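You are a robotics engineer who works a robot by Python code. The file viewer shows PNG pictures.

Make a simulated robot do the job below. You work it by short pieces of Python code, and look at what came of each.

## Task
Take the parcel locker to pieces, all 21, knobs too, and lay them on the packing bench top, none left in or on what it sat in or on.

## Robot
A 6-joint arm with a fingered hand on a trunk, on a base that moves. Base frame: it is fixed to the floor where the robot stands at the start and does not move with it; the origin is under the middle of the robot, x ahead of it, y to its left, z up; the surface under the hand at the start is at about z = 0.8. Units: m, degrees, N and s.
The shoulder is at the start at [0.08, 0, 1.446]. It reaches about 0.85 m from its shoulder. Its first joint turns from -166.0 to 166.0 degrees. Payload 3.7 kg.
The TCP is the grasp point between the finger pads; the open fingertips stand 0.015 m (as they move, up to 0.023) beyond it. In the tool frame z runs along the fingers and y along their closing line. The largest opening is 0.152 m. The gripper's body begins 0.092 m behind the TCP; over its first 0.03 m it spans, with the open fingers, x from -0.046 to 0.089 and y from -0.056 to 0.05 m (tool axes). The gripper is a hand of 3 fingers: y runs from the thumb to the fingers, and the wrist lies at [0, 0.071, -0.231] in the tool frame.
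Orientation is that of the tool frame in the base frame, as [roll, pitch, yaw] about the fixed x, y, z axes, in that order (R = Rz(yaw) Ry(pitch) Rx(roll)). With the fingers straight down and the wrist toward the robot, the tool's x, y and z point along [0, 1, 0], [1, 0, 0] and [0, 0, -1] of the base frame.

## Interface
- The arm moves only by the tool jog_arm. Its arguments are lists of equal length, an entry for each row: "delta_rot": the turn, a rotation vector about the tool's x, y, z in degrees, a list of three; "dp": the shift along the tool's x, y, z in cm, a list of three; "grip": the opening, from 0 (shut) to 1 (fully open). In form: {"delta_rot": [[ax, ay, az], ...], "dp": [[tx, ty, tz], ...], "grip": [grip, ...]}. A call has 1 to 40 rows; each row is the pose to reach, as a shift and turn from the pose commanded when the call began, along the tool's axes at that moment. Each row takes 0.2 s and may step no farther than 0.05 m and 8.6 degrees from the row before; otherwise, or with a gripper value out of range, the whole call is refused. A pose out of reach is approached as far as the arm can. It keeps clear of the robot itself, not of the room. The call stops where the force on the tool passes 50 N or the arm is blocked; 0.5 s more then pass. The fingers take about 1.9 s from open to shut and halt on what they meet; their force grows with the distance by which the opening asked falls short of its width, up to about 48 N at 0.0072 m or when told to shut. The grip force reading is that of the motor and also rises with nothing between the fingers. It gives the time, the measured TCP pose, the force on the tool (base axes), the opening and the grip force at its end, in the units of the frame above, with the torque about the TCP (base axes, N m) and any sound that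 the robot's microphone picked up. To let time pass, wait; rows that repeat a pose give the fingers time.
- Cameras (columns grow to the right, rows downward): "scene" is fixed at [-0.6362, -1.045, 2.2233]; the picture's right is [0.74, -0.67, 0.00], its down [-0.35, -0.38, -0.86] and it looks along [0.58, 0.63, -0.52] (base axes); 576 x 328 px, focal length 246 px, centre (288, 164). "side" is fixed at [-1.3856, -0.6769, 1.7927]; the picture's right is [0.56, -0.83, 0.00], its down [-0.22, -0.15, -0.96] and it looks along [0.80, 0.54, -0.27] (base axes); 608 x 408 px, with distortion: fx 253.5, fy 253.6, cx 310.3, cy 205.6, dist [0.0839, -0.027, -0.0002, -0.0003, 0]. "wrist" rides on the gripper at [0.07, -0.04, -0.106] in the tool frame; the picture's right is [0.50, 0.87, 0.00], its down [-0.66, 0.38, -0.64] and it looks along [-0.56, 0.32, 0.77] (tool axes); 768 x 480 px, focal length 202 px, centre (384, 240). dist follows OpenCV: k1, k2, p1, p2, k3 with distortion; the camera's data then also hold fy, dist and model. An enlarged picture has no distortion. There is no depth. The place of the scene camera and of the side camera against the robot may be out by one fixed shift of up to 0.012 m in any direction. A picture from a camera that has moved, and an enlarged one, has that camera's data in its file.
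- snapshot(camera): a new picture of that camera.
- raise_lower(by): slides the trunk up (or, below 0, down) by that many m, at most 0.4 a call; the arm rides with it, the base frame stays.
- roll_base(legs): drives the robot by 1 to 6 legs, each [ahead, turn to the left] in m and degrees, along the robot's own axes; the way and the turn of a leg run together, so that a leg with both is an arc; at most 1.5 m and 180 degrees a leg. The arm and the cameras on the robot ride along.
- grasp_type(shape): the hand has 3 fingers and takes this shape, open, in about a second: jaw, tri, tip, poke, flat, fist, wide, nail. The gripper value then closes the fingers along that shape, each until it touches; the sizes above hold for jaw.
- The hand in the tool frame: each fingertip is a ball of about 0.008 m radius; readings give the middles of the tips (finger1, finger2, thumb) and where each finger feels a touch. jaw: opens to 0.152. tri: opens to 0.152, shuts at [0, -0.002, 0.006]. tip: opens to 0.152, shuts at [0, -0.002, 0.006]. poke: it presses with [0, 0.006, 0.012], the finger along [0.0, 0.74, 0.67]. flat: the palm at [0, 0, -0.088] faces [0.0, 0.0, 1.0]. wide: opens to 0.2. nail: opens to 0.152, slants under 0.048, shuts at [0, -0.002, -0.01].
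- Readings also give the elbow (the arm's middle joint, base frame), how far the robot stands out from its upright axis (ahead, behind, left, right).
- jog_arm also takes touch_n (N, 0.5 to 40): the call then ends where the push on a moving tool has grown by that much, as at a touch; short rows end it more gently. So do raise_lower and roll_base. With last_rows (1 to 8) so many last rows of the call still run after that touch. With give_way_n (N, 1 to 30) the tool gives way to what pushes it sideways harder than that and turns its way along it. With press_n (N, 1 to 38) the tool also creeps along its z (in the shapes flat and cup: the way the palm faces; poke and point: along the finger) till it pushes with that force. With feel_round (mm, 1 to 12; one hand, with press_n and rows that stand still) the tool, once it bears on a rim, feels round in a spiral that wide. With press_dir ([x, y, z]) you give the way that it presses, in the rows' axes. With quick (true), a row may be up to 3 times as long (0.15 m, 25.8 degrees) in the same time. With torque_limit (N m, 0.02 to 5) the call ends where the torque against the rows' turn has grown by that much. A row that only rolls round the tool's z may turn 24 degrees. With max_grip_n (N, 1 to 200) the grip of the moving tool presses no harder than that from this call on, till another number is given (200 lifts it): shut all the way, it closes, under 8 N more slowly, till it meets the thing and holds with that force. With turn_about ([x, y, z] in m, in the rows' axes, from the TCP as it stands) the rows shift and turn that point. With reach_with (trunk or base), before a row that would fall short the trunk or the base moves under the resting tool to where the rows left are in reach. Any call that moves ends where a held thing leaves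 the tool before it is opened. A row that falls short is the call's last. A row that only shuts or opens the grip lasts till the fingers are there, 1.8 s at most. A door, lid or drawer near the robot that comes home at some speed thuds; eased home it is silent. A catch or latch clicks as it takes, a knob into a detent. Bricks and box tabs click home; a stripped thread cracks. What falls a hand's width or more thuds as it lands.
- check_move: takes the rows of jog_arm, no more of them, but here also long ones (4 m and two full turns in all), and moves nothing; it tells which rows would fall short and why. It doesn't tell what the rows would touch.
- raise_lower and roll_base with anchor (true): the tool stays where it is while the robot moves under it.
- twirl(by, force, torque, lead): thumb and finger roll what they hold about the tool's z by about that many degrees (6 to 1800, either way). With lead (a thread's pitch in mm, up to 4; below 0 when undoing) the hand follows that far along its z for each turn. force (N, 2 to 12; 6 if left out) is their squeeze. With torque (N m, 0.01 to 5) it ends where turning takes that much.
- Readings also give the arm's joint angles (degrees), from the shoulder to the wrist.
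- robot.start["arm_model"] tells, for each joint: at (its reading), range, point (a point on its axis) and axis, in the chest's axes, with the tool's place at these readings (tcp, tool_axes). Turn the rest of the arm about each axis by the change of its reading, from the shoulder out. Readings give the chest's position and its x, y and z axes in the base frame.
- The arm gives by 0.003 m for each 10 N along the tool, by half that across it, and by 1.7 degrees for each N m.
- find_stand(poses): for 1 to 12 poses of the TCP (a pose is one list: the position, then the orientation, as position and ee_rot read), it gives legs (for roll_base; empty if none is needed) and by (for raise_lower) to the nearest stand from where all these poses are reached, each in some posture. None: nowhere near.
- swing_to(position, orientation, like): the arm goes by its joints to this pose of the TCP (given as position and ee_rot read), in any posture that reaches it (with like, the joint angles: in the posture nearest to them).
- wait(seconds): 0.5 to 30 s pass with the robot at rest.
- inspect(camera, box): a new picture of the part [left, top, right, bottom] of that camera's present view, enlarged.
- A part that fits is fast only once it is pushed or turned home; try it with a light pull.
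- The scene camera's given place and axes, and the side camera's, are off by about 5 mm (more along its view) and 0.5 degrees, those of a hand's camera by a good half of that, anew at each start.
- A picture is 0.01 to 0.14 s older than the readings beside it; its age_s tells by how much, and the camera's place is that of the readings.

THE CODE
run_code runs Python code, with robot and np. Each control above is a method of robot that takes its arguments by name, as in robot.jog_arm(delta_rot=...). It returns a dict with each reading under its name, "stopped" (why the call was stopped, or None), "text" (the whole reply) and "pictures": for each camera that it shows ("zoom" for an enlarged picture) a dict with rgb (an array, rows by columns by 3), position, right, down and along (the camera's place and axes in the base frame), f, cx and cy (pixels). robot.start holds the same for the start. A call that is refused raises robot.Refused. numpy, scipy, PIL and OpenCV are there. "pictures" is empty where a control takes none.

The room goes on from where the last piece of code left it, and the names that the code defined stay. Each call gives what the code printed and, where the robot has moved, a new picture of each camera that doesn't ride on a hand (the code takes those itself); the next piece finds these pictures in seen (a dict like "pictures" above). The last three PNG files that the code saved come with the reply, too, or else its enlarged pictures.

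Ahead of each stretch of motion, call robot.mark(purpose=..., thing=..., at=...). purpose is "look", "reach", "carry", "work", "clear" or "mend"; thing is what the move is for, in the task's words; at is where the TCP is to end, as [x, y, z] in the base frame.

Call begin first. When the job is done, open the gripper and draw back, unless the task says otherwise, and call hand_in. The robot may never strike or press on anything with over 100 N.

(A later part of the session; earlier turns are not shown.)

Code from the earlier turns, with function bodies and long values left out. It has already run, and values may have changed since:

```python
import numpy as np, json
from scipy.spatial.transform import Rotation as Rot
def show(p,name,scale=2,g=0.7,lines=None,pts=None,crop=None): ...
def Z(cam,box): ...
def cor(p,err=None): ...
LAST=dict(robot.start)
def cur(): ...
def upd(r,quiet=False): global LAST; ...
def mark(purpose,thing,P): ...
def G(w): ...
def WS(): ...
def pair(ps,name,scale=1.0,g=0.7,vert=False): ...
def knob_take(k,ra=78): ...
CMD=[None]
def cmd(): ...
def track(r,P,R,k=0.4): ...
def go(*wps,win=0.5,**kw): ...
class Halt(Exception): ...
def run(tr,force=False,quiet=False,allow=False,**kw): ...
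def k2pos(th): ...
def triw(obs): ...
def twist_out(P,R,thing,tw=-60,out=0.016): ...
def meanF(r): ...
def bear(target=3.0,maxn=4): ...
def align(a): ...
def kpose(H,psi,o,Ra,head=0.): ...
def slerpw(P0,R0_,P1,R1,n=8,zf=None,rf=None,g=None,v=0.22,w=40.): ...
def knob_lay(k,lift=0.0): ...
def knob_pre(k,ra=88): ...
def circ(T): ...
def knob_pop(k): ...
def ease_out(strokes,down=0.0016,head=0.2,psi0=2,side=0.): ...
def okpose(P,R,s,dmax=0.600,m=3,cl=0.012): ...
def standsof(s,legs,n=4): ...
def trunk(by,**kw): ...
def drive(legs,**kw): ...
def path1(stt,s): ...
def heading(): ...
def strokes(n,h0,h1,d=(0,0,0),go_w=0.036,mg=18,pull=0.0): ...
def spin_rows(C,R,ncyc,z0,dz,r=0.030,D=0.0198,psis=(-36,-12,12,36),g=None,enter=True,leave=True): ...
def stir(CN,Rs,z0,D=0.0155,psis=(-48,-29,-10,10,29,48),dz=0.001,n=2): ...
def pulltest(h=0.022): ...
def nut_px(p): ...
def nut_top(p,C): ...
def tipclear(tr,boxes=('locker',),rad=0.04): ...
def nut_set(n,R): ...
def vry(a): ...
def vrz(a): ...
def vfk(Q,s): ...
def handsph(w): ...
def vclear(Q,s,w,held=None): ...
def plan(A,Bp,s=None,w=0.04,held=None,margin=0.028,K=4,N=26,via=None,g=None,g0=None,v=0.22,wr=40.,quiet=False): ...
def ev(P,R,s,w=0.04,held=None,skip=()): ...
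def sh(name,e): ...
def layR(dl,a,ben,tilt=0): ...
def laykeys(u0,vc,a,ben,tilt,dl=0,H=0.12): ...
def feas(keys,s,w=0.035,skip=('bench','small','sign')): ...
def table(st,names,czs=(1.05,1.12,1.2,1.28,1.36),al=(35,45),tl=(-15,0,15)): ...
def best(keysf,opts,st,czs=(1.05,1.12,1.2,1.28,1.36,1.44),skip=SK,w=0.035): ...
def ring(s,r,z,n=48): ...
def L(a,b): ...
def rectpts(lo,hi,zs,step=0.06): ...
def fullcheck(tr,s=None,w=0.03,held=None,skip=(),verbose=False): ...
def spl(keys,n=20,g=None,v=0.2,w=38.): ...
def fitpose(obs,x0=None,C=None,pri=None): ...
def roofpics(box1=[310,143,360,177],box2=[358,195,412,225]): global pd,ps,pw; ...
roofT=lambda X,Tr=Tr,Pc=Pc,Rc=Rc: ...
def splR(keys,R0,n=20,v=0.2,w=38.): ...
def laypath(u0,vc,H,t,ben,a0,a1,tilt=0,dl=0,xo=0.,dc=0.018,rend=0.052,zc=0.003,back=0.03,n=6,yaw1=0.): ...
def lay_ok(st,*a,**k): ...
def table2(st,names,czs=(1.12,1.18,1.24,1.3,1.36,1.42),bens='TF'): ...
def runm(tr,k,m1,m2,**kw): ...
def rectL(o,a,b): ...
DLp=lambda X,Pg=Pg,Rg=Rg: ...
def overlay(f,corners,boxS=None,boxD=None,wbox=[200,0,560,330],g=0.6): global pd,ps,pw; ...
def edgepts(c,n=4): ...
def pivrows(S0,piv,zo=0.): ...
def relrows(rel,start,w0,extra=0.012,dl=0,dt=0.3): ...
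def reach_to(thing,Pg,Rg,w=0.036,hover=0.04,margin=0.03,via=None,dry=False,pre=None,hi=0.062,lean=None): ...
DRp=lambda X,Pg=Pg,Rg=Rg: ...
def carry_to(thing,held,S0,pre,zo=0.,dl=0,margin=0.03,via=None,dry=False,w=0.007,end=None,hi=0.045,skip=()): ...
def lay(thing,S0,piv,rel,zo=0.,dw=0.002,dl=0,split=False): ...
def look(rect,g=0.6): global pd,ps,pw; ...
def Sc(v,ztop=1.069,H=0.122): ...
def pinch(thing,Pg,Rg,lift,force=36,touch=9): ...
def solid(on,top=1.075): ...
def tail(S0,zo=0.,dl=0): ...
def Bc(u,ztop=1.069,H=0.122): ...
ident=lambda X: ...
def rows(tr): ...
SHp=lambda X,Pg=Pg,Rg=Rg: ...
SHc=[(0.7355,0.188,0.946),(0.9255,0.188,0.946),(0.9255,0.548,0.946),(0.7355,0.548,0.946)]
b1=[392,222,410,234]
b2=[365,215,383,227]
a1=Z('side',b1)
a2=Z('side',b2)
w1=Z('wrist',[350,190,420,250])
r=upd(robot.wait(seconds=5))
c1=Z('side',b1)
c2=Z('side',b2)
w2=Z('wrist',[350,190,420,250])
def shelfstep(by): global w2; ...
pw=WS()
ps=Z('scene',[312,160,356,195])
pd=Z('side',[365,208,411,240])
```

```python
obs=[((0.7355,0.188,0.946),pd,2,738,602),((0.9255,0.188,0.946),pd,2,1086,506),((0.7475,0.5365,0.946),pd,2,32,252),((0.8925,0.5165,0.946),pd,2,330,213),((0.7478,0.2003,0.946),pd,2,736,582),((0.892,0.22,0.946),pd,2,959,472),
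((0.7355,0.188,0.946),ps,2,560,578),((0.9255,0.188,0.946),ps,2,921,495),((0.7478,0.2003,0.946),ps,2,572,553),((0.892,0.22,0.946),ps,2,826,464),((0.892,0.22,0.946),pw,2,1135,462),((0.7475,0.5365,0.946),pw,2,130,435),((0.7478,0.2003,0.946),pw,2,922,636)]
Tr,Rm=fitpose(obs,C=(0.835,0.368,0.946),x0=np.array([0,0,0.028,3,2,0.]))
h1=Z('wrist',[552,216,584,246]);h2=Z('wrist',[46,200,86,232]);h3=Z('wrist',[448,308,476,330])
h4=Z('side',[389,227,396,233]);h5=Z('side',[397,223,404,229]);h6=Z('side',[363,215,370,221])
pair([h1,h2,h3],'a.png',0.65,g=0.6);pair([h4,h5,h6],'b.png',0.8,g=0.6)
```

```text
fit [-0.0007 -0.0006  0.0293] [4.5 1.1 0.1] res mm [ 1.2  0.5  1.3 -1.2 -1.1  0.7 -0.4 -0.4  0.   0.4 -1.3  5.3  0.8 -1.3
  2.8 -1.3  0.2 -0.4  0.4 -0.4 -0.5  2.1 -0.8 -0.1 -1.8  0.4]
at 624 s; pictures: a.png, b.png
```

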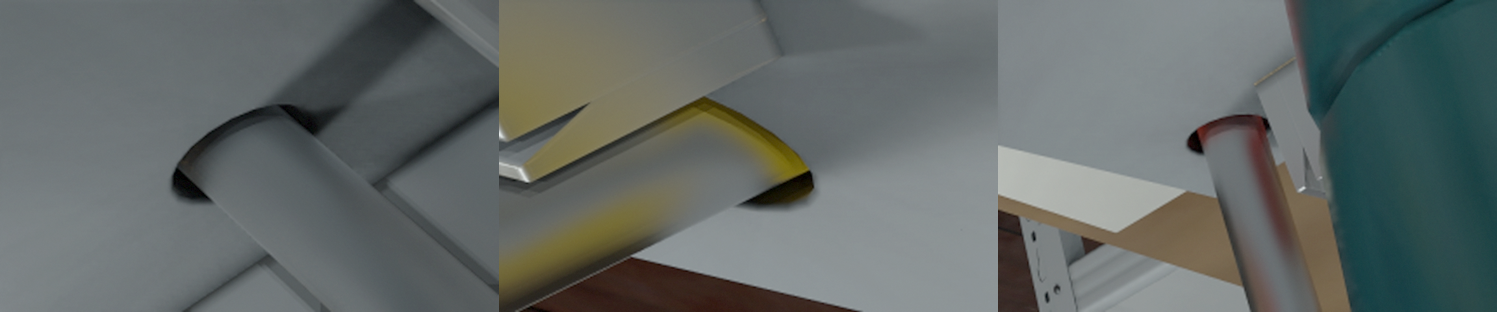

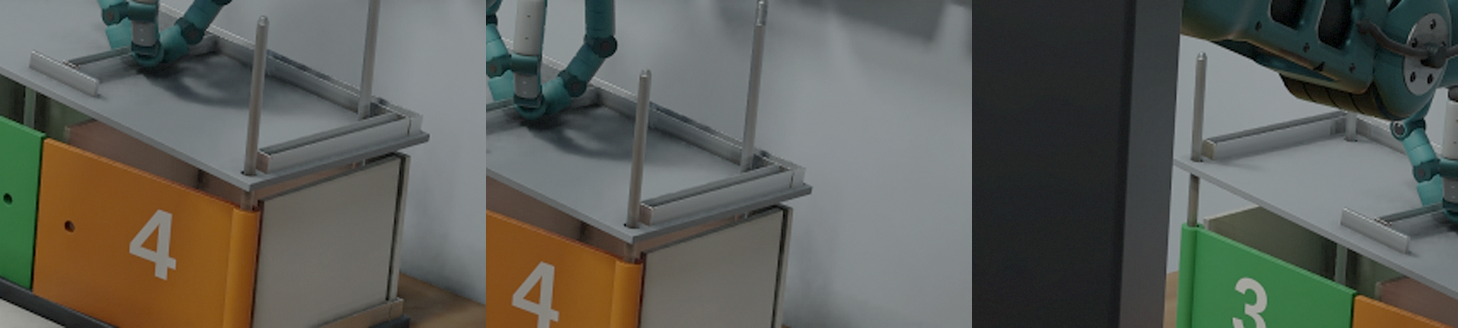

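```python
def levelmove(shift,rot,C=None):
    P,R=cmd();C=P+R@np.array([0,-0.008,0.0175]) if C is None else C
    shift=np.array(shift,float);tr=[(P+shift*k,R,0.) for k in (0.6,1)]
    n=max(int(np.ceil(np.linalg.norm(rot)/0.8)),1)
    for k in np.linspace(0,1,n+1)[1:]:
        M=Rot.from_rotvec(np.radians(np.array(rot)*k)).as_matrix();tr.append((C+shift+M@(P-C),M@R,0.))
    tr+=[tr[-1]]*4
    r=run(tr);CMD[0]=tr[-1][:2];return r
r=levelmove([0,-0.0012,0],[-4.0,-1.3,0])
def shelffit():
    global pd,ps,w2
    w1=w2;P,R=cur();z=P[2]-0.0154
    ln=rectL([0.7355,0.188,z],[0.19,0,0],[0,0.36,0])
    dy=int(round((z-0.975)*115))
    pd=Z('side',[363,208-dy,411,240-dy]);ps=Z('scene',[312,160-dy,356,195-dy])
    show(cor(pd),'a.png',2.0,g=0.6,lines=ln);show(cor(ps),'b.png',1.6,g=0.6,lines=ln)
    w2=Z('wrist',[350,190,420,250]);pair([w1,w2],'c.png',1.0,g=0.6)
shelffit()
```

```text
rows 12 OK lo [ 15  58  48  35 -96 108] hi [ 17  58  49  39 -95 109] step [0 0 0 1 0 0] dmax 0.581 clr 0.045 h5/boxes @ 0
t 627.0 P [0.8355 0.3593 0.9904] z [ 0.016 -0.071 -0.997] y [ 0.001 -0.997  0.071] F [-0.5  0.4 -4.7] M [-0.05 -0.03 -0.03] w 0.0231 ff 24.1 q [ 15  57  50  35 -96 110] stand [ 0.207  0.144 27.837  1.335] stopped None ['mean force: [-0.46, -0.21, -4.21]', 'touch: [[0.0028, -0.0004, 0.0048], -, [-0.0002, -0.0151, 0.0055]]', "joints allow a turn about the tool's z of: [60.0, -20.0]", 'stops so far: 1, the hardest at 52 N']
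at 627 s; pictures: scene, side, a.png, b.png, c.png
```

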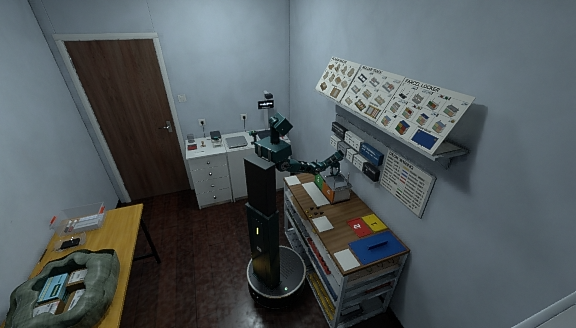

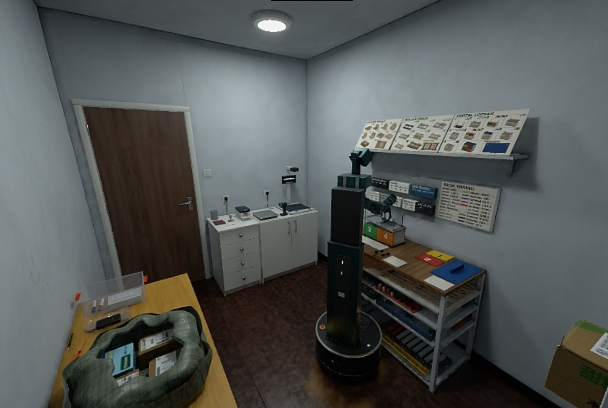

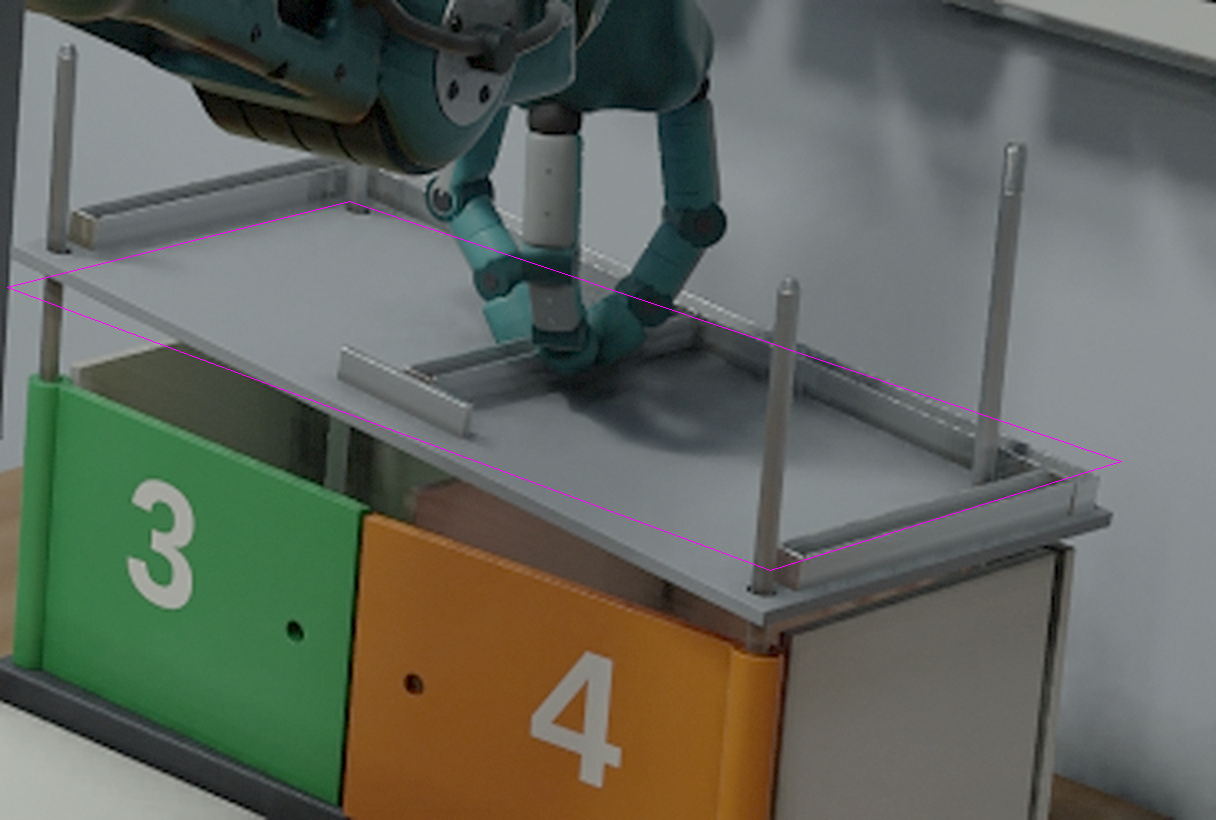

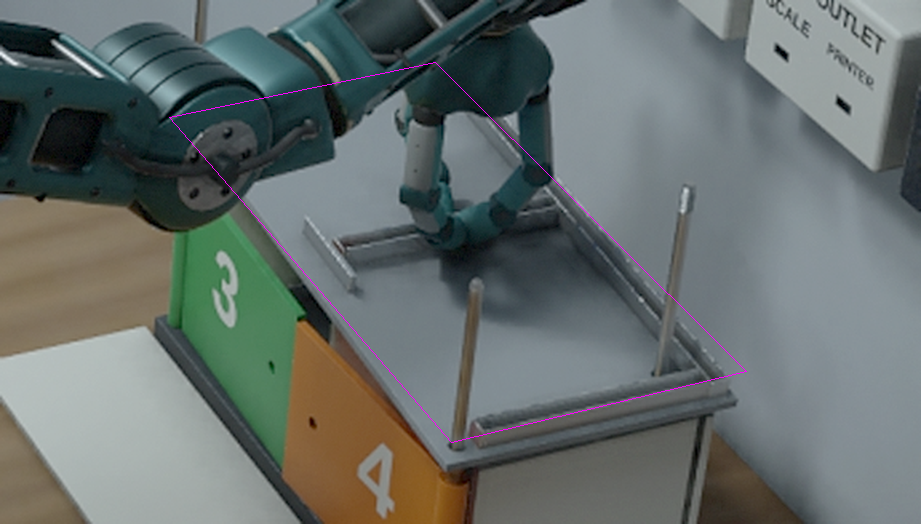

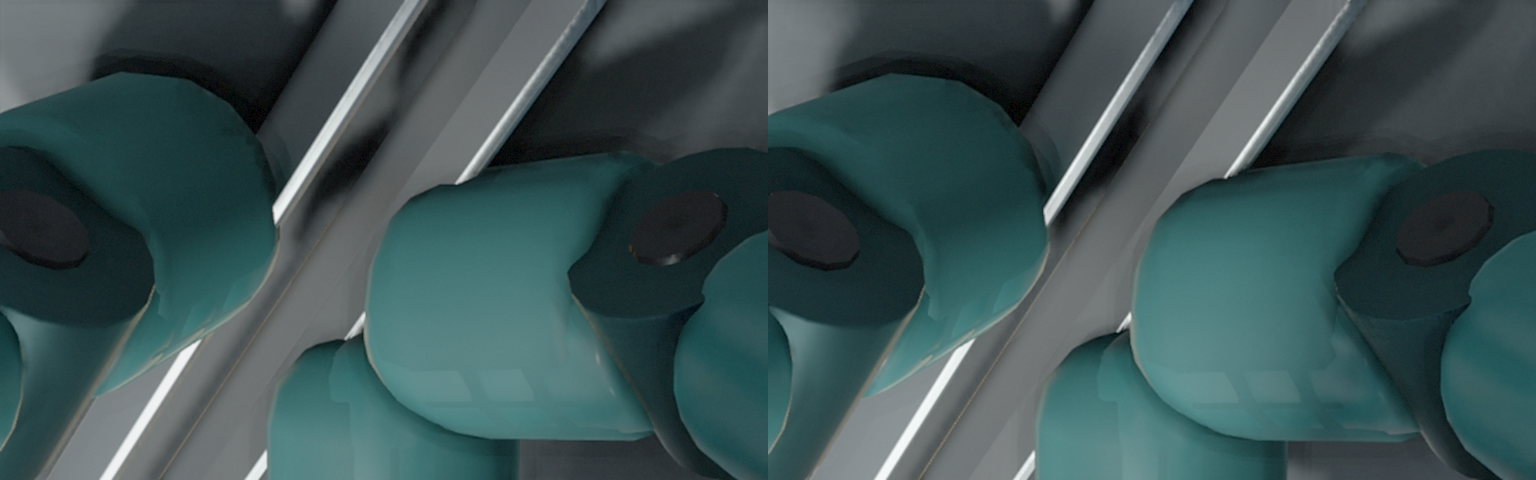

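```python
mark('mend','shelf',np.array([0.835,0.36,0.961]))
r=upd(robot.raise_lower(by=-0.031,touch_n=7));CMD[0]=None;print(r['text'].split('width')[1].split('joint angles')[0])
shelffit()
```

```text
t 629.7 P [0.835  0.3588 0.9634] z [ 0.016 -0.073 -0.997] y [ 0.001 -0.997  0.073] F [ 0.6  0.7 -1.7] M [-0.1   0.01 -0.02] w 0.0231 ff 23.8 q [ 15  58  50  35 -97 110] stand [ 0.207  0.145 27.832  1.305] stopped the force on the tool changed by as much as was asked; the commanded pose is now the measured one ['touch: [-, -, [0.0, -0.015, 0.0049]]', 'stops so far: 1, the hardest at 52 N', 'stopped: the force on the tool changed by as much as was asked; the commanded pose is now the measured one']
: 0.0231
finger_force: 23.8
shape: tip
fingertips: [[0.0062, 0.0037, 0.0002], [-0.0057, 0.0033, -0.0003], [0.0001, -0.0198, 0.0049]]
touch: [-, -, [0.0, -0.015, 0.0049]]
at 630 s; pictures: scene, side, a.png, b.png, c.png
```

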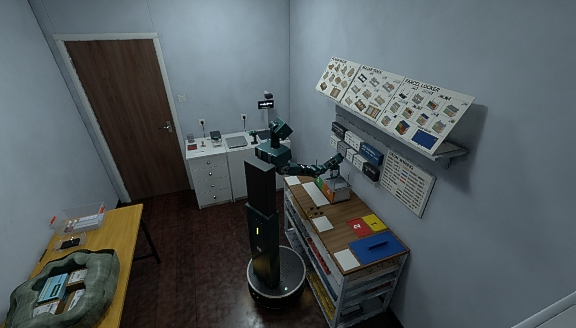

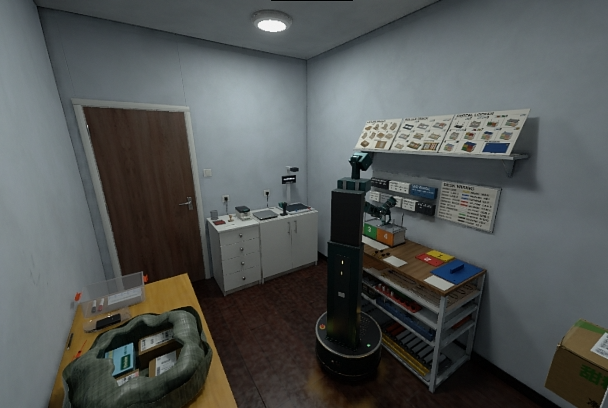

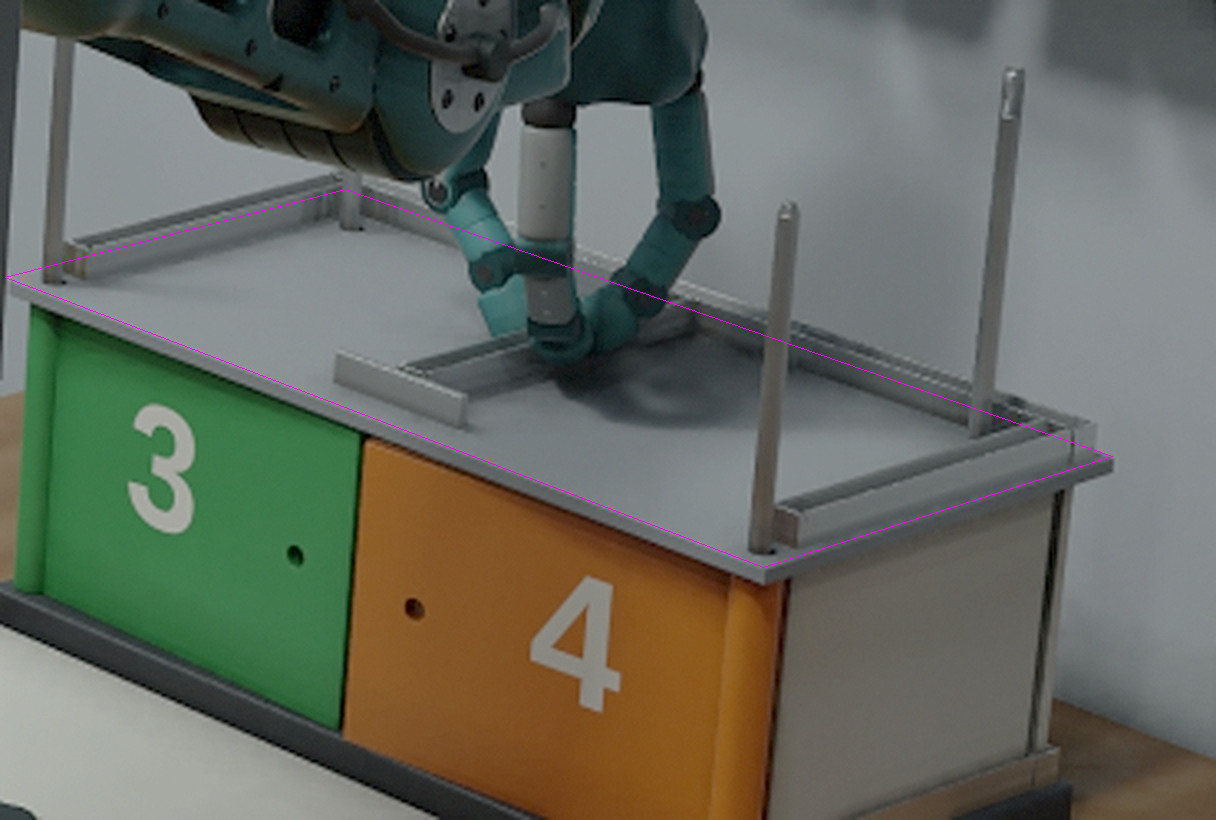

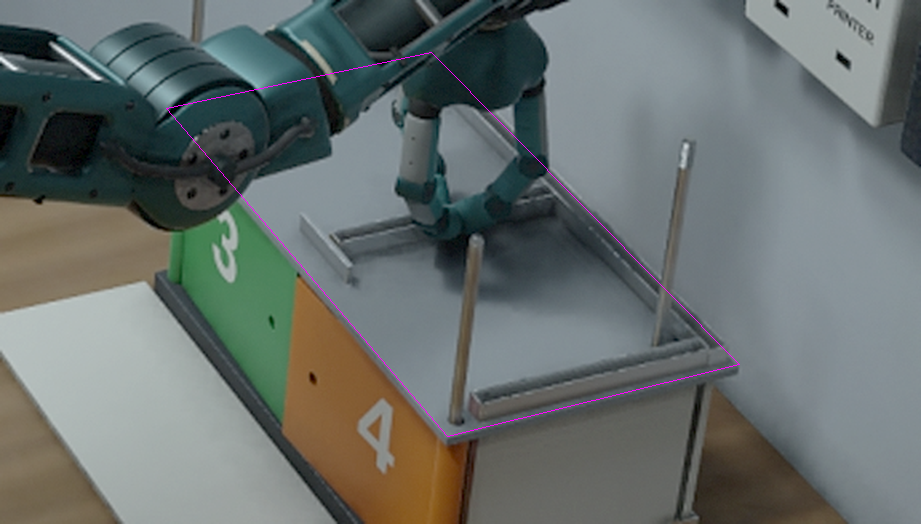

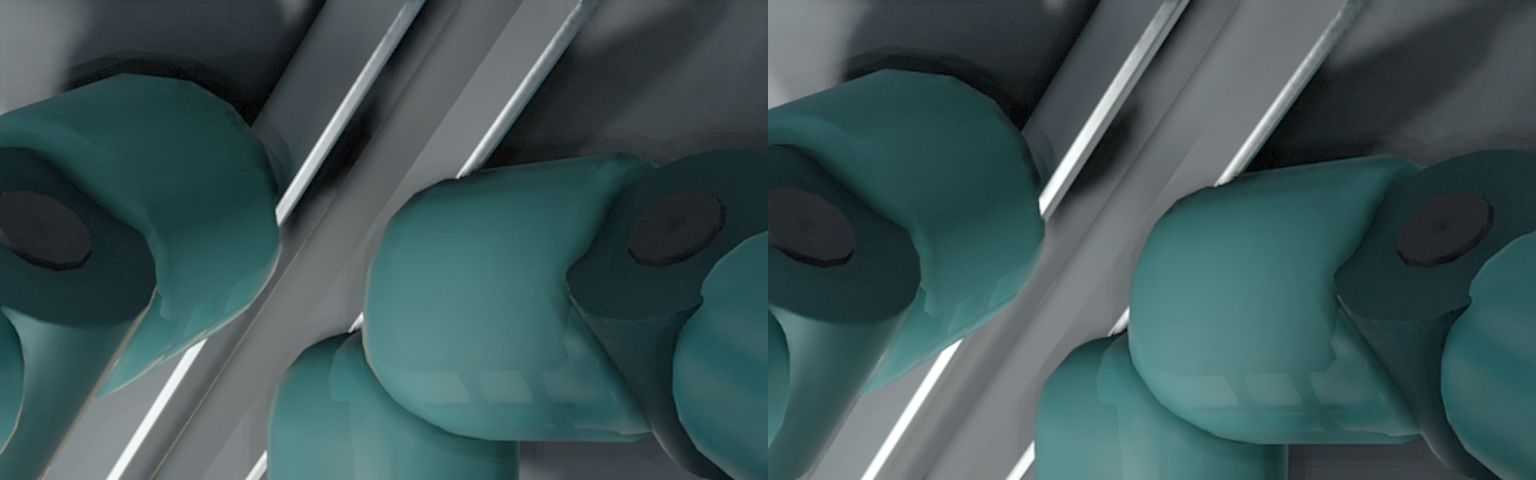

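```python
import inspect as _i
pw=WS();show(cor(pw),'a.png',1.4,g=0.6)
pz=Z('wrist',[330,170,450,270]);show(pz,'b.png',1.3,g=0.6)
pd=Z('side',[355,190,420,245]);show(pd,'c.png',1.6,g=0.6)
```

```text
at 630 s; pictures: a.png, b.png, c.png
```

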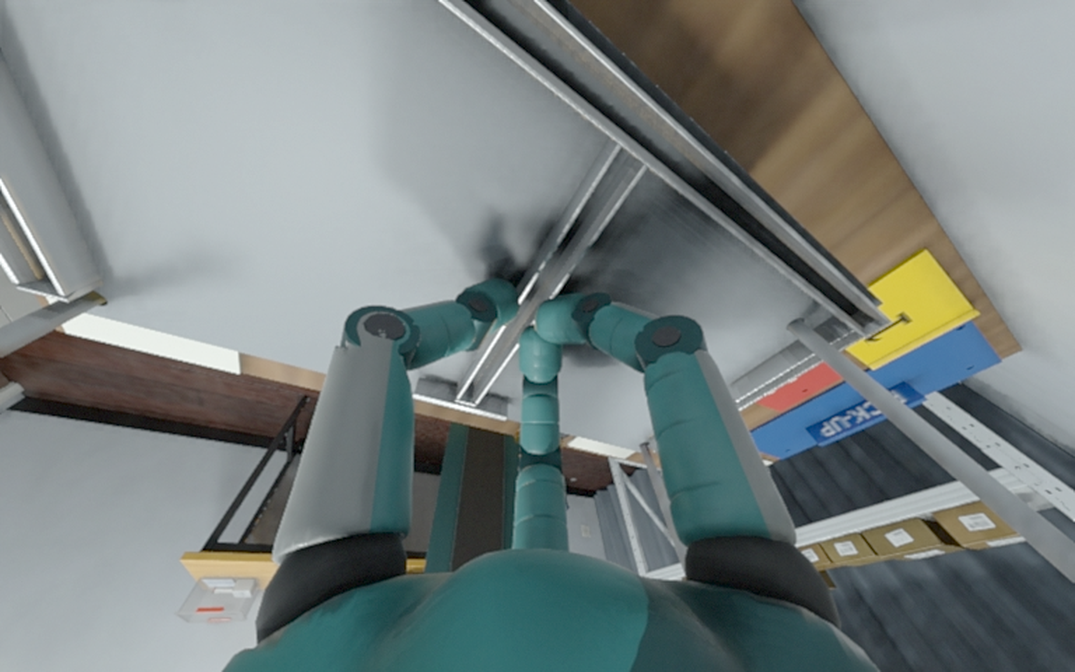

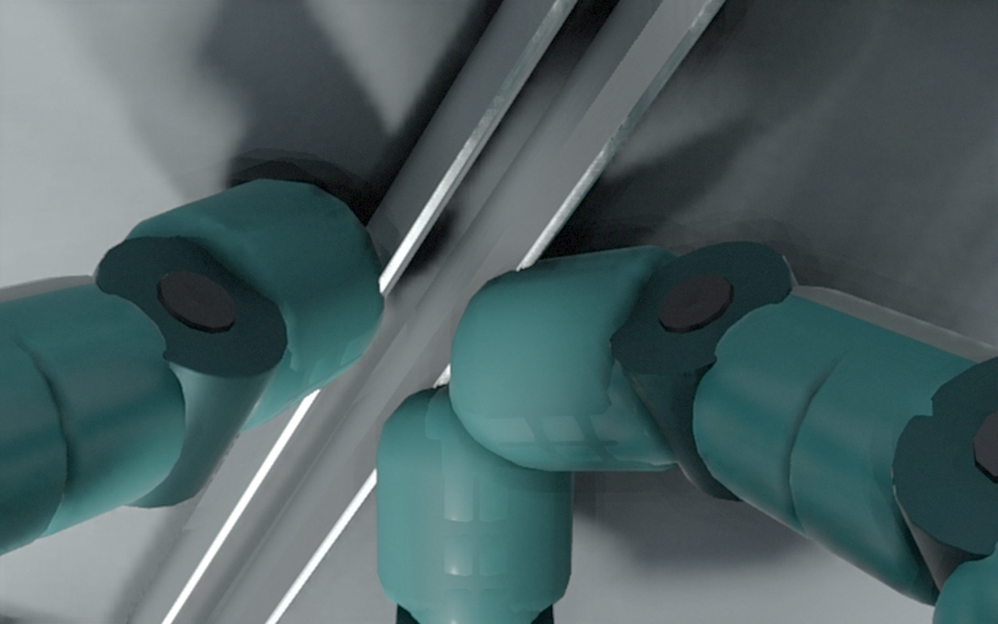

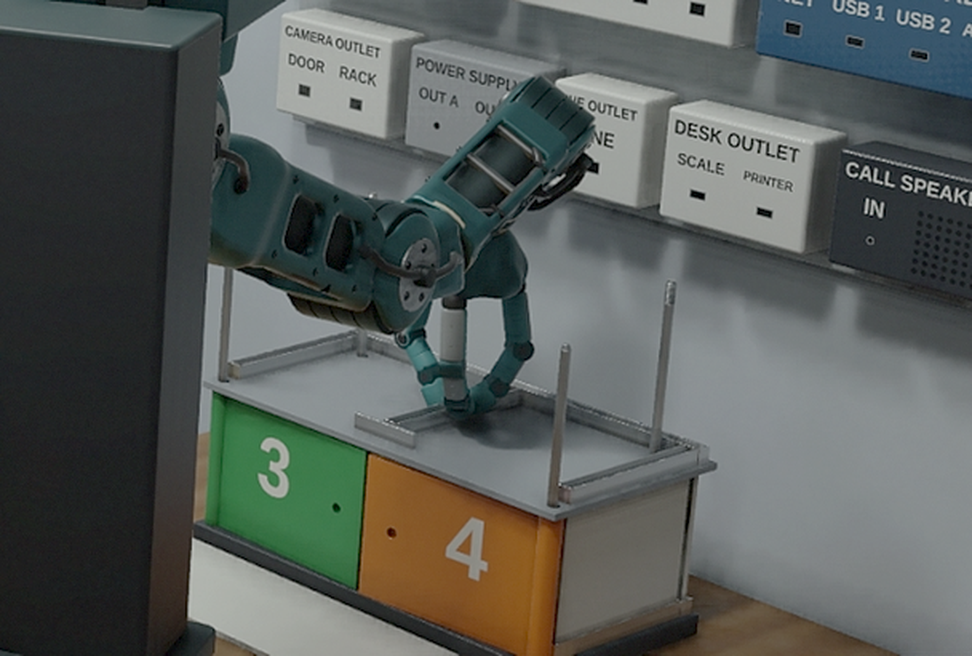

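```python
def tips(r=None):
    r=r or LAST;P,R=cur()
    T=np.array(LAST['fingertips']);print('tips tool',T.tolist(),'touch',LAST['touch']);print('tips bench',np.round(P+T@R.T,4).tolist());return P+T@R.T
T=tips()
P,R=cur();C=T[2]
def rollabout(C,ang,shift,n,g=0.):
    P,R=cmd();tr=[]
    for k in np.linspace(0,1,n+1)[1:]:
        M=Rot.from_rotvec(np.radians(np.array(ang,float)*k)).as_matrix();tr.append((C+np.array(shift)*k+M@(P-C),M@R,g))
    return tr
tr=rollabout(C,[10,0.9,0],[0,-0.0005,0],6)
print(np.round(tr[-1][0],4),np.round(tr[-1][1][:,2],3))
fullcheck(tr,w=0.023,skip=('lower',))
mark('mend','shelf',tr[-1][0])
r=run(tr+[tr[-1]]*2,allow=True,max_grip_n=5,touch_n=9)
T=tips()
pz=Z('wrist',[330,170,450,270]);show(pz,'b.png',1.3,g=0.6)
```

```text
tips tool [[0.0062, 0.0037, 0.0002], [-0.0057, 0.0033, -0.0003], [0.0001, -0.0198, 0.0049]] touch [None, None, [0.0, -0.015, 0.0049]]
tips bench [[0.8412, 0.3551, 0.9636], [0.8293, 0.3555, 0.9639], [0.8352, 0.3782, 0.9571]]
[0.8351 0.3575 0.9599] [ 0.     0.101 -0.995]
n 6 dmax 0.576 jm 18 clr 0.051 ('boxes', np.int64(5)) @ 5 own 0.355 step [1 0 0 2 0 0]
rows 8 OK lo [ 16  56  50  37 -97 107] hi [ 20  57  51  45 -96 109] step [1 0 0 2 0 0] dmax 0.576 clr 0.052 h5/boxes @ 5
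t 631.5 P [0.8341 0.3585 0.9625] z [ 0.005  0.11  -0.994] y [-0.    -0.994 -0.11 ] F [-0.6  3.  -0.4] M [-0.01  0.01 -0.03] w 0.0226 ff 5.4 q [ 20  56  51  46 -96 108] stand [ 0.206  0.146 27.843  1.305] stopped None ['mean force: [0.84, 1.9, 0.19]', 'touch: [[0.0103, -0.0017, 0.0037], [-0.0111, -0.0007, 0.0029], [0.0008, -0.0136, 0.0045]]', "joints allow a turn about the tool's z of: [60.0, -20.0]", 'stops so far: 1, the hardest at 52 N']
tips tool [[0.0101, 0.006, 0.0028], [-0.0111, 0.0061, 0.0035], [0.0004, -0.0209, 0.0062]] touch [[0.0103, -0.0017, 0.0037], [-0.0111, -0.0007, 0.0029], [0.0008, -0.0136, 0.0045]]
tips bench [[0.8442, 0.3529, 0.9591], [0.823, 0.3529, 0.9583], [0.8345, 0.38, 0.9586]]
at 632 s; pictures: scene, side, b.png
```

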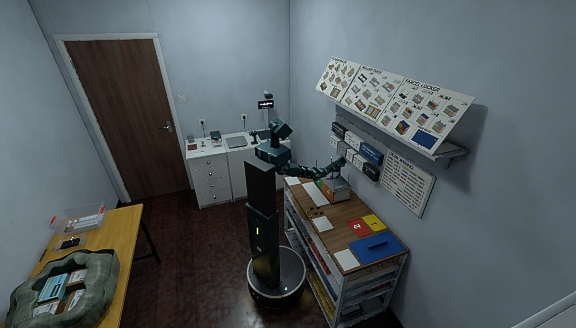

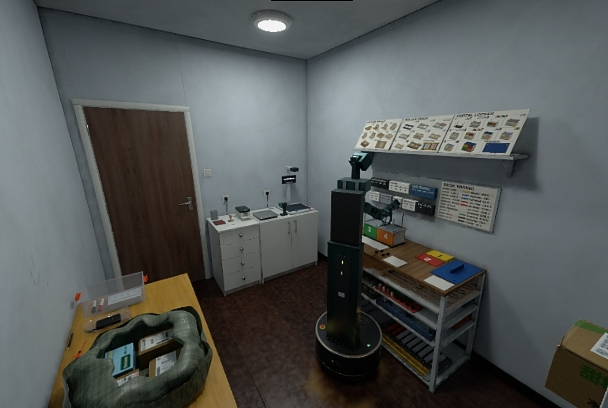

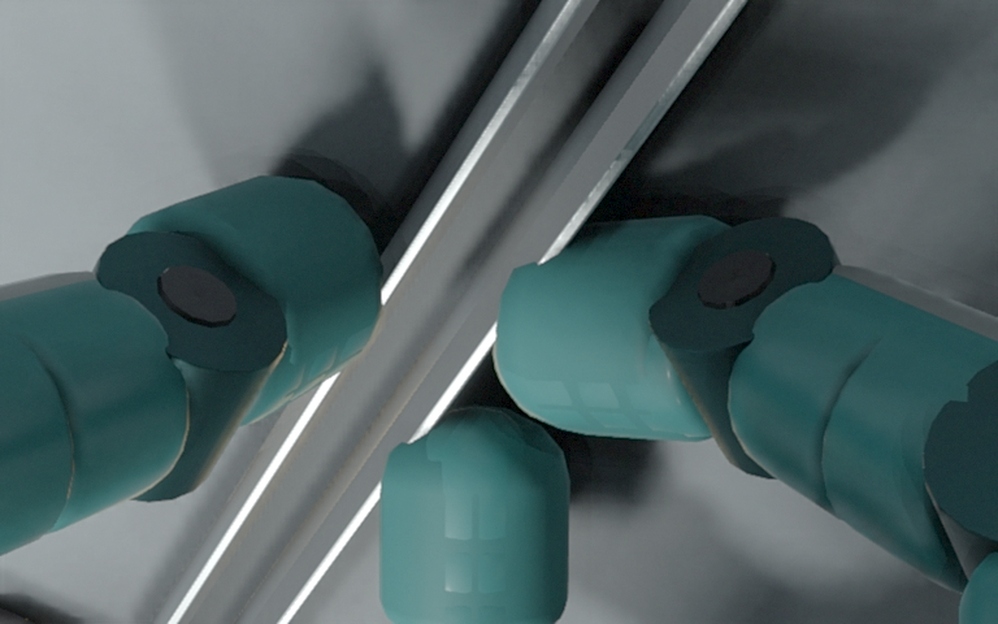

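```python
P,R=cmd();print(np.round(P,4),np.round(cur()[0],4))
tr=[(P+np.array([0,-0.0003,-0.001])*k,R,0.) for k in (1,2,3,4,4,4)]
r=run(tr,allow=True,touch_n=12)
T=tips()
pz=Z('wrist',[330,170,450,270]);show(pz,'b.png',1.3,g=0.6)
```

```text
[0.8345 0.3581 0.9615] [0.8341 0.3585 0.9625]
rows 6 OK lo [ 20  56  50  46 -96 107] hi [ 20  56  51  46 -95 107] step [0 0 0 0 0 0] dmax 0.577 clr 0.052 h5/boxes @ 0
t 632.9 P [0.8347 0.3591 0.9607] z [ 0.007  0.11  -0.994] y [-0.    -0.994 -0.11 ] F [-0.6  4.9  3.1] M [ 0.07 -0.02  0.  ] w 0.0221 ff 4.8 q [ 20  55  51  46 -95 107] stand [ 0.207  0.144 27.843  1.306] stopped None ['mean force: [0.96, 4.27, 2.94]', 'touch: [[0.0094, -0.0022, 0.0041], -, [-0.0004, -0.0137, 0.0047]]', "joints allow a turn about the tool's z of: [60.0, -20.0]", 'stops so far: 1, the hardest at 52 N']
tips tool [[0.0098, 0.0064, 0.0041], [-0.0111, 0.0061, 0.0035], [0.0004, -0.0209, 0.0062]] touch [[0.0094, -0.0022, 0.0041], None, [-0.0004, -0.0137, 0.0047]]
tips bench [[0.8445, 0.3532, 0.956], [0.8236, 0.3534, 0.9565], [0.8351, 0.3806, 0.9568]]
at 633 s; pictures: scene, side, b.png
```

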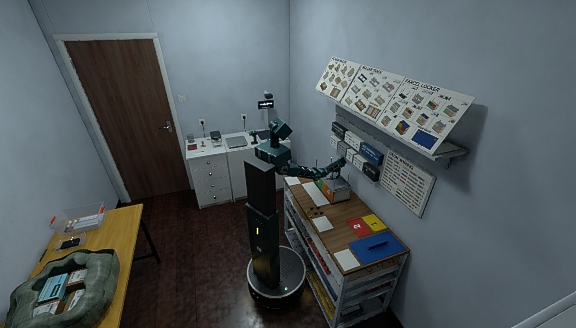

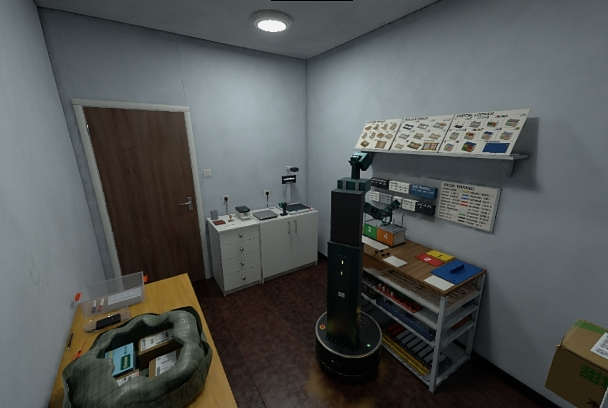

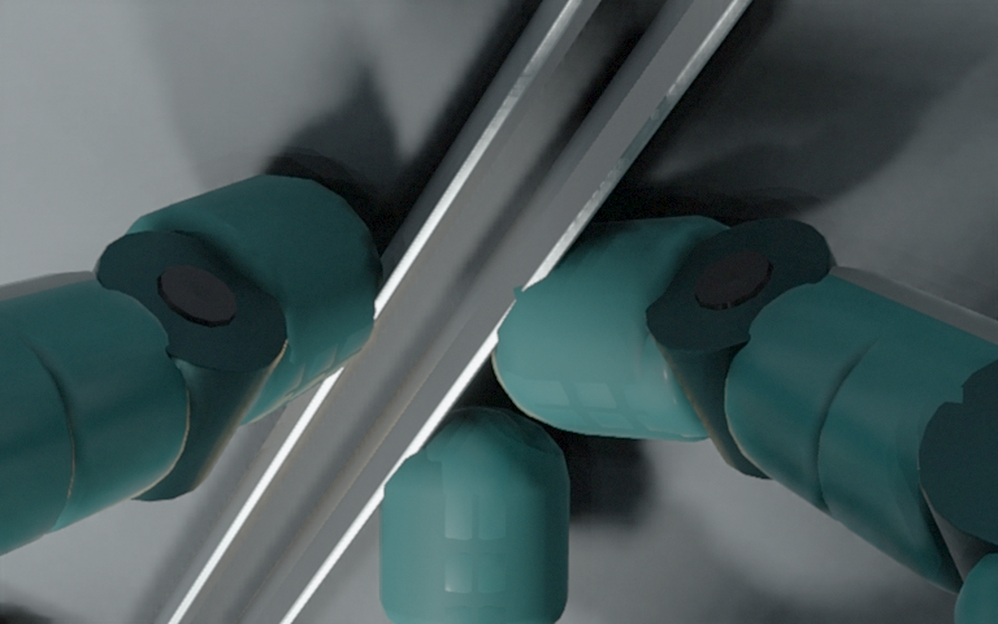

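```python
P,R=cmd();print(np.round(P,4),np.round(cur()[0],4))
tr=[(P+np.array([0,0.0004,-0.002])*k,R,0.) for k in (0.5,1,1)]
r=run(tr);T=tips()
P,R=cmd()
r=run([(P,R,0.)]*4,max_grip_n=22)
T=tips()
pz=Z('wrist',[330,170,450,270]);show(pz,'b.png',1.3,g=0.6)
```

```text
[0.8346 0.3582 0.9594] [0.8347 0.3591 0.9607]
rows 3 OK lo [ 19  56  50  46 -95 107] hi [ 19  56  50  46 -95 107] step [0 0 0 0 0 0] dmax 0.577 clr 0.053 h5/boxes @ 0
t 633.6 P [0.8353 0.3579 0.9583] z [ 0.01   0.111 -0.994] y [ 0.002 -0.994 -0.111] F [-0.9  4.4  5.5] M [ 0.05 -0.05  0.03] w 0.0226 ff 4.8 q [ 20  55  51  46 -95 107] stand [ 0.206  0.144 27.837  1.306] stopped None ['touch: [[0.0058, 0.0062, 0.0097], -, [0.0002, -0.014, 0.0052]]', "joints allow a turn about the tool's z of: [60.0, -20.0]", 'stops so far: 1, the hardest at 52 N']
tips tool [[0.009, 0.0051, 0.0031], [-0.0111, 0.0061, 0.0035], [0.0004, -0.0209, 0.0062]] touch [[0.0058, 0.0062, 0.0097], None, [0.0002, -0.014, 0.0052]]
tips bench [[0.8444, 0.3531, 0.9547], [0.8243, 0.3522, 0.954], [0.8357, 0.3793, 0.9545]]
rows 4 OK lo [ 20  56  50  46 -95 107] hi [ 20  56  50  46 -95 107] step [0 0 0 0 0 0] dmax 0.577 clr 0.053 h5/boxes @ 0
t 634.5 P [0.8355 0.3571 0.9582] z [ 0.009  0.113 -0.994] y [-0.002 -0.994 -0.113] F [0.8 3.4 5. ] M [ 0.06 -0.03  0.03] w 0.0214 ff 22.0 q [ 20  55  51  46 -95 107] stand [ 0.206  0.144 27.826  1.306] stopped None ['mean force: [1.0, 2.7, 5.0]', 'touch: [[0.0041, 0.0, 0.0062], [-0.0042, -0.0014, 0.0066], [-0.0001, -0.0164, 0.0056]]', "joints allow a turn about the tool's z of: [60.0, -20.0]", 'stops so far: 1, the hardest at 52 N']
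tips tool [[0.0059, 0.0038, 0.0012], [-0.0066, 0.0047, 0.001], [0.0004, -0.0209, 0.0062]] touch [[0.0041, 0.0, 0.0062], [-0.0042, -0.0014, 0.0066], [-0.0001, -0.0164, 0.0056]]
tips bench [[0.8414, 0.3534, 0.9566], [0.8289, 0.3525, 0.9566], [0.836, 0.3785, 0.9544]]
at 635 s; pictures: scene, side, b.png
```

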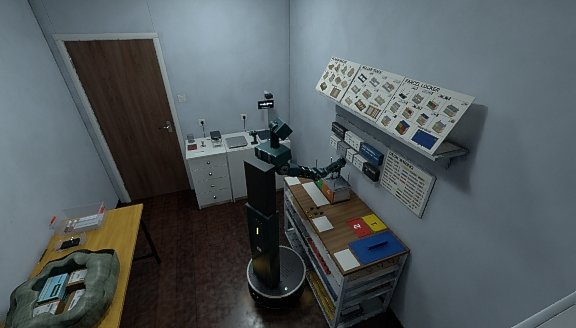

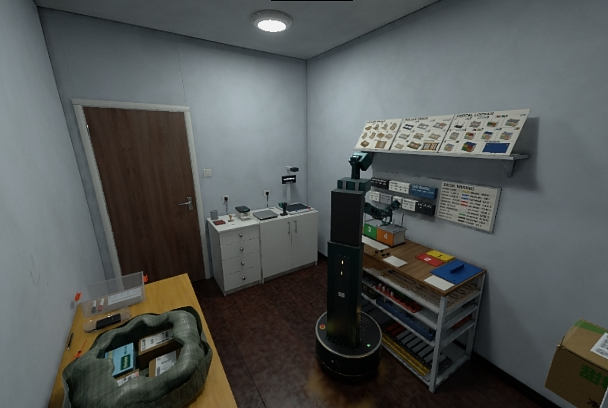

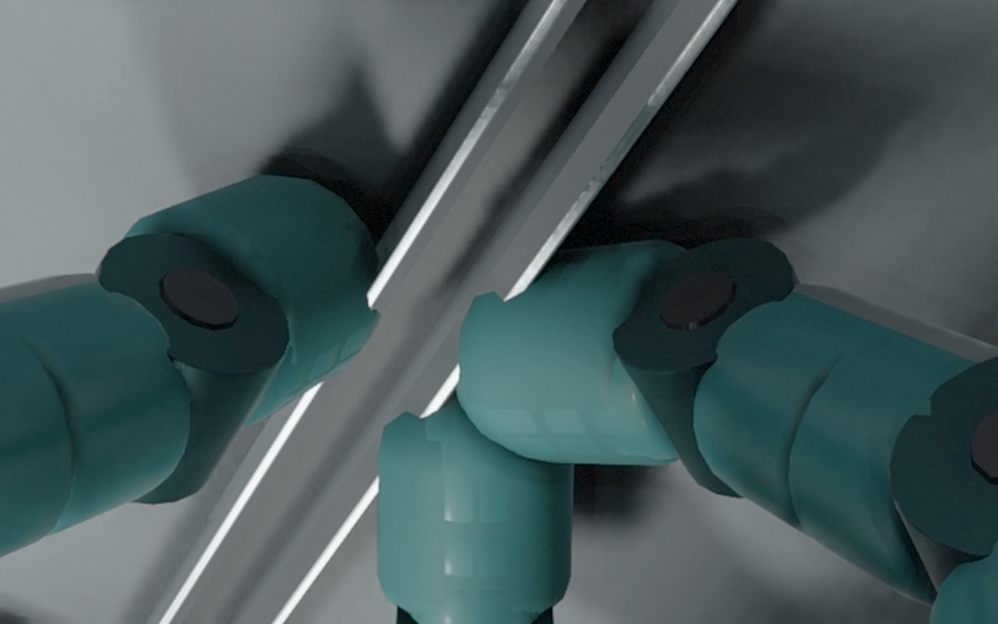

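```python
P,R=cmd();print(np.round(P,4),np.round(cur()[0],4))
r=run([(P+np.array([0,0.0013,0.])*k,R,0.) for k in (0.5,1,1,1,1)],max_grip_n=34)
T=tips()
Pg,Rg=cur();SHp=lambda X,Pg=Pg,Rg=Rg:(np.array(X)-Pg)@Rg
w2=Z('wrist',[350,190,420,250]);wS0=WS()
mark('work','shelf',Pg+[0,0,0.16])
shelfstep(0.012)
```

```text
[0.8353 0.3575 0.9581] [0.8355 0.3571 0.9582]
rows 5 OK lo [ 19  56  50  46 -95 107] hi [ 20  56  50  46 -95 107] step [0 0 0 0 0 0] dmax 0.577 clr 0.053 h5/boxes @ 0
t 635.6 P [0.8354 0.3568 0.9582] z [ 0.009  0.108 -0.994] y [-0.003 -0.994 -0.108] F [1.  0.1 4.2] M [ 0.03  0.   -0.02] w 0.0208 ff 33.7 q [ 20  55  51  46 -95 107] stand [ 0.206  0.144 27.826  1.306] stopped None ['mean force: [0.57, 0.11, 4.35]', 'touch: [[0.0018, -0.0013, 0.0057], [-0.0037, -0.0011, 0.0062], [0.0, -0.017, 0.0065]]', "joints allow a turn about the tool's z of: [60.0, -20.0]", 'stops so far: 1, the hardest at 52 N']
tips tool [[0.0063, 0.0028, 0.0006], [-0.0065, 0.0036, 0.0012], [0.0004, -0.0209, 0.0062]] touch [[0.0018, -0.0013, 0.0057], [-0.0037, -0.0011, 0.0062], [0.0, -0.017, 0.0065]]
tips bench [[0.8417, 0.3541, 0.9574], [0.8289, 0.3534, 0.9566], [0.836, 0.3783, 0.9543]]
t 636.9 P [0.8348 0.358  0.9652] z [ 0.004  0.105 -0.995] y [-0.001 -0.995 -0.105] F [-0.2 -0.7 -4.3] M [-0.03 -0.02  0.  ] w 0.0206 ff 33.7 q [ 20  55  50  46 -95 107] stand [ 0.208  0.144 27.837  1.319] stopped None ['touch: [[0.003, -0.0002, 0.0046], [-0.0031, -0.0001, 0.0052], [-0.0005, -0.0153, 0.0054]]', 'stops so far: 1, the hardest at 52 N']
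: 0.0206
finger_force: 33.7
shape: tip
fingertips: [[0.0057, 0.0032, 0.0009], [-0.0065, 0.0036, 0.0012], [0.0004, -0.0209, 0.0062]]
touch: [[0.003, -0.0002, 0.0046], [-0.0031, -0.0001, 0.0052], [-0.0005, -0.0153, 0.0054]]
at 637 s; pictures: scene, side, a.png, b.png, c.png
```

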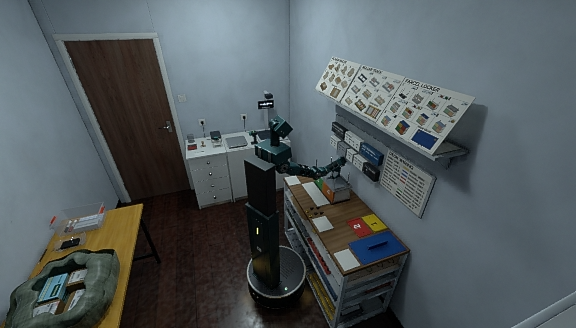

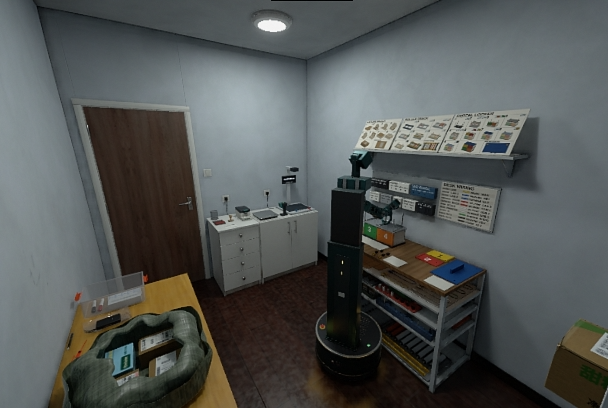

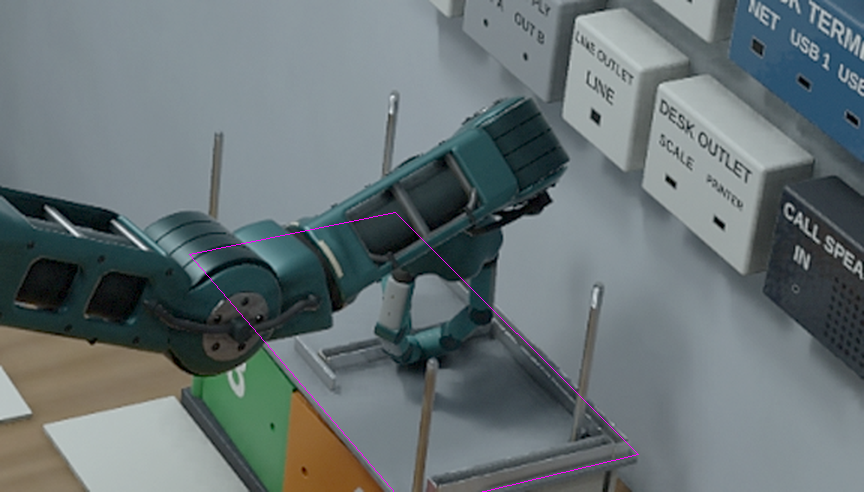

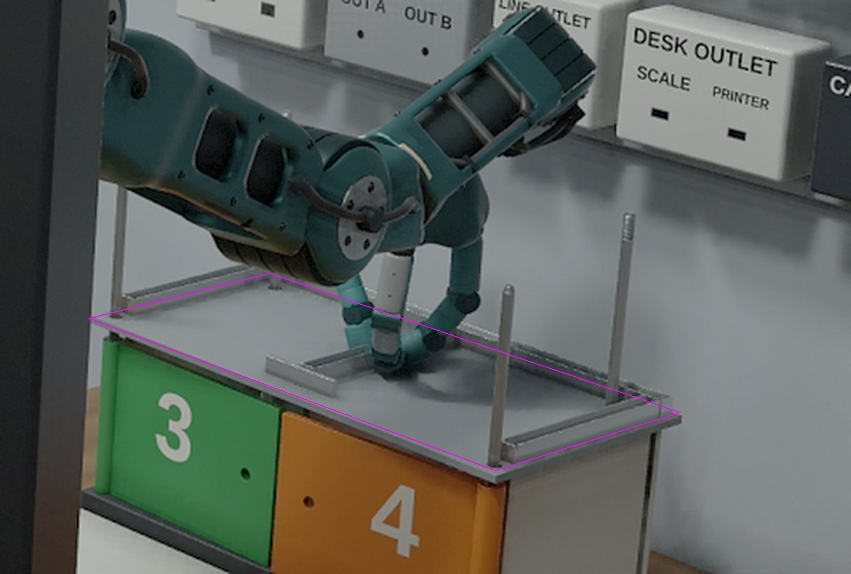

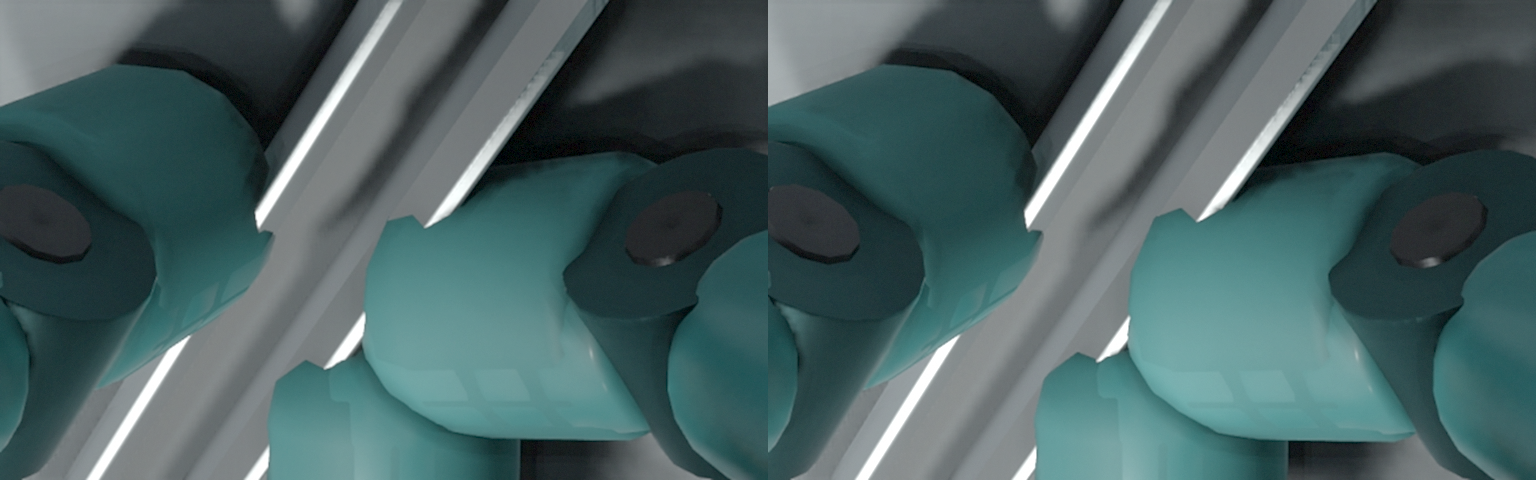

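```python
def shelfstep(by,tn=4):
    global w2
    w1=w2
    r=upd(robot.raise_lower(by=by,touch_n=tn));CMD[0]=None;print(LAST['fingertips'])
    P,R=cur();dy=int(round((P[2]-0.965)*115));dy2=int(round((P[2]-0.965)*95))
    overlay(SHp,SHc,boxS=[310,150-dy2,362,192-dy2],boxD=[362,198-dy,414,240-dy])
    w2=Z('wrist',[350,190,420,250]);pair([w1,w2],'c.png',1.0,g=0.6)
shelfstep(0.05)
```

```text
t 640.5 P [0.835  0.3577 1.0155] z [ 0.004  0.105 -0.995] y [-0.002 -0.995 -0.105] F [-0.6 -1.1 -3.8] M [-0.09 -0.   -0.01] w 0.0206 ff 34.2 q [ 20  55  50  46 -95 107] stand [ 0.207  0.145 27.837  1.369] stopped None ['touch: [[0.0032, -0.0001, 0.0045], [-0.0033, -0.0001, 0.0049], [0.0004, -0.016, 0.0067]]', 'stops so far: 1, the hardest at 52 N']
[[0.0057, 0.0032, 0.0009], [-0.0049, 0.0026, 0.0012], [0.0004, -0.0209, 0.0062]]
at 641 s; pictures: scene, side, a.png, b.png, c.png
```

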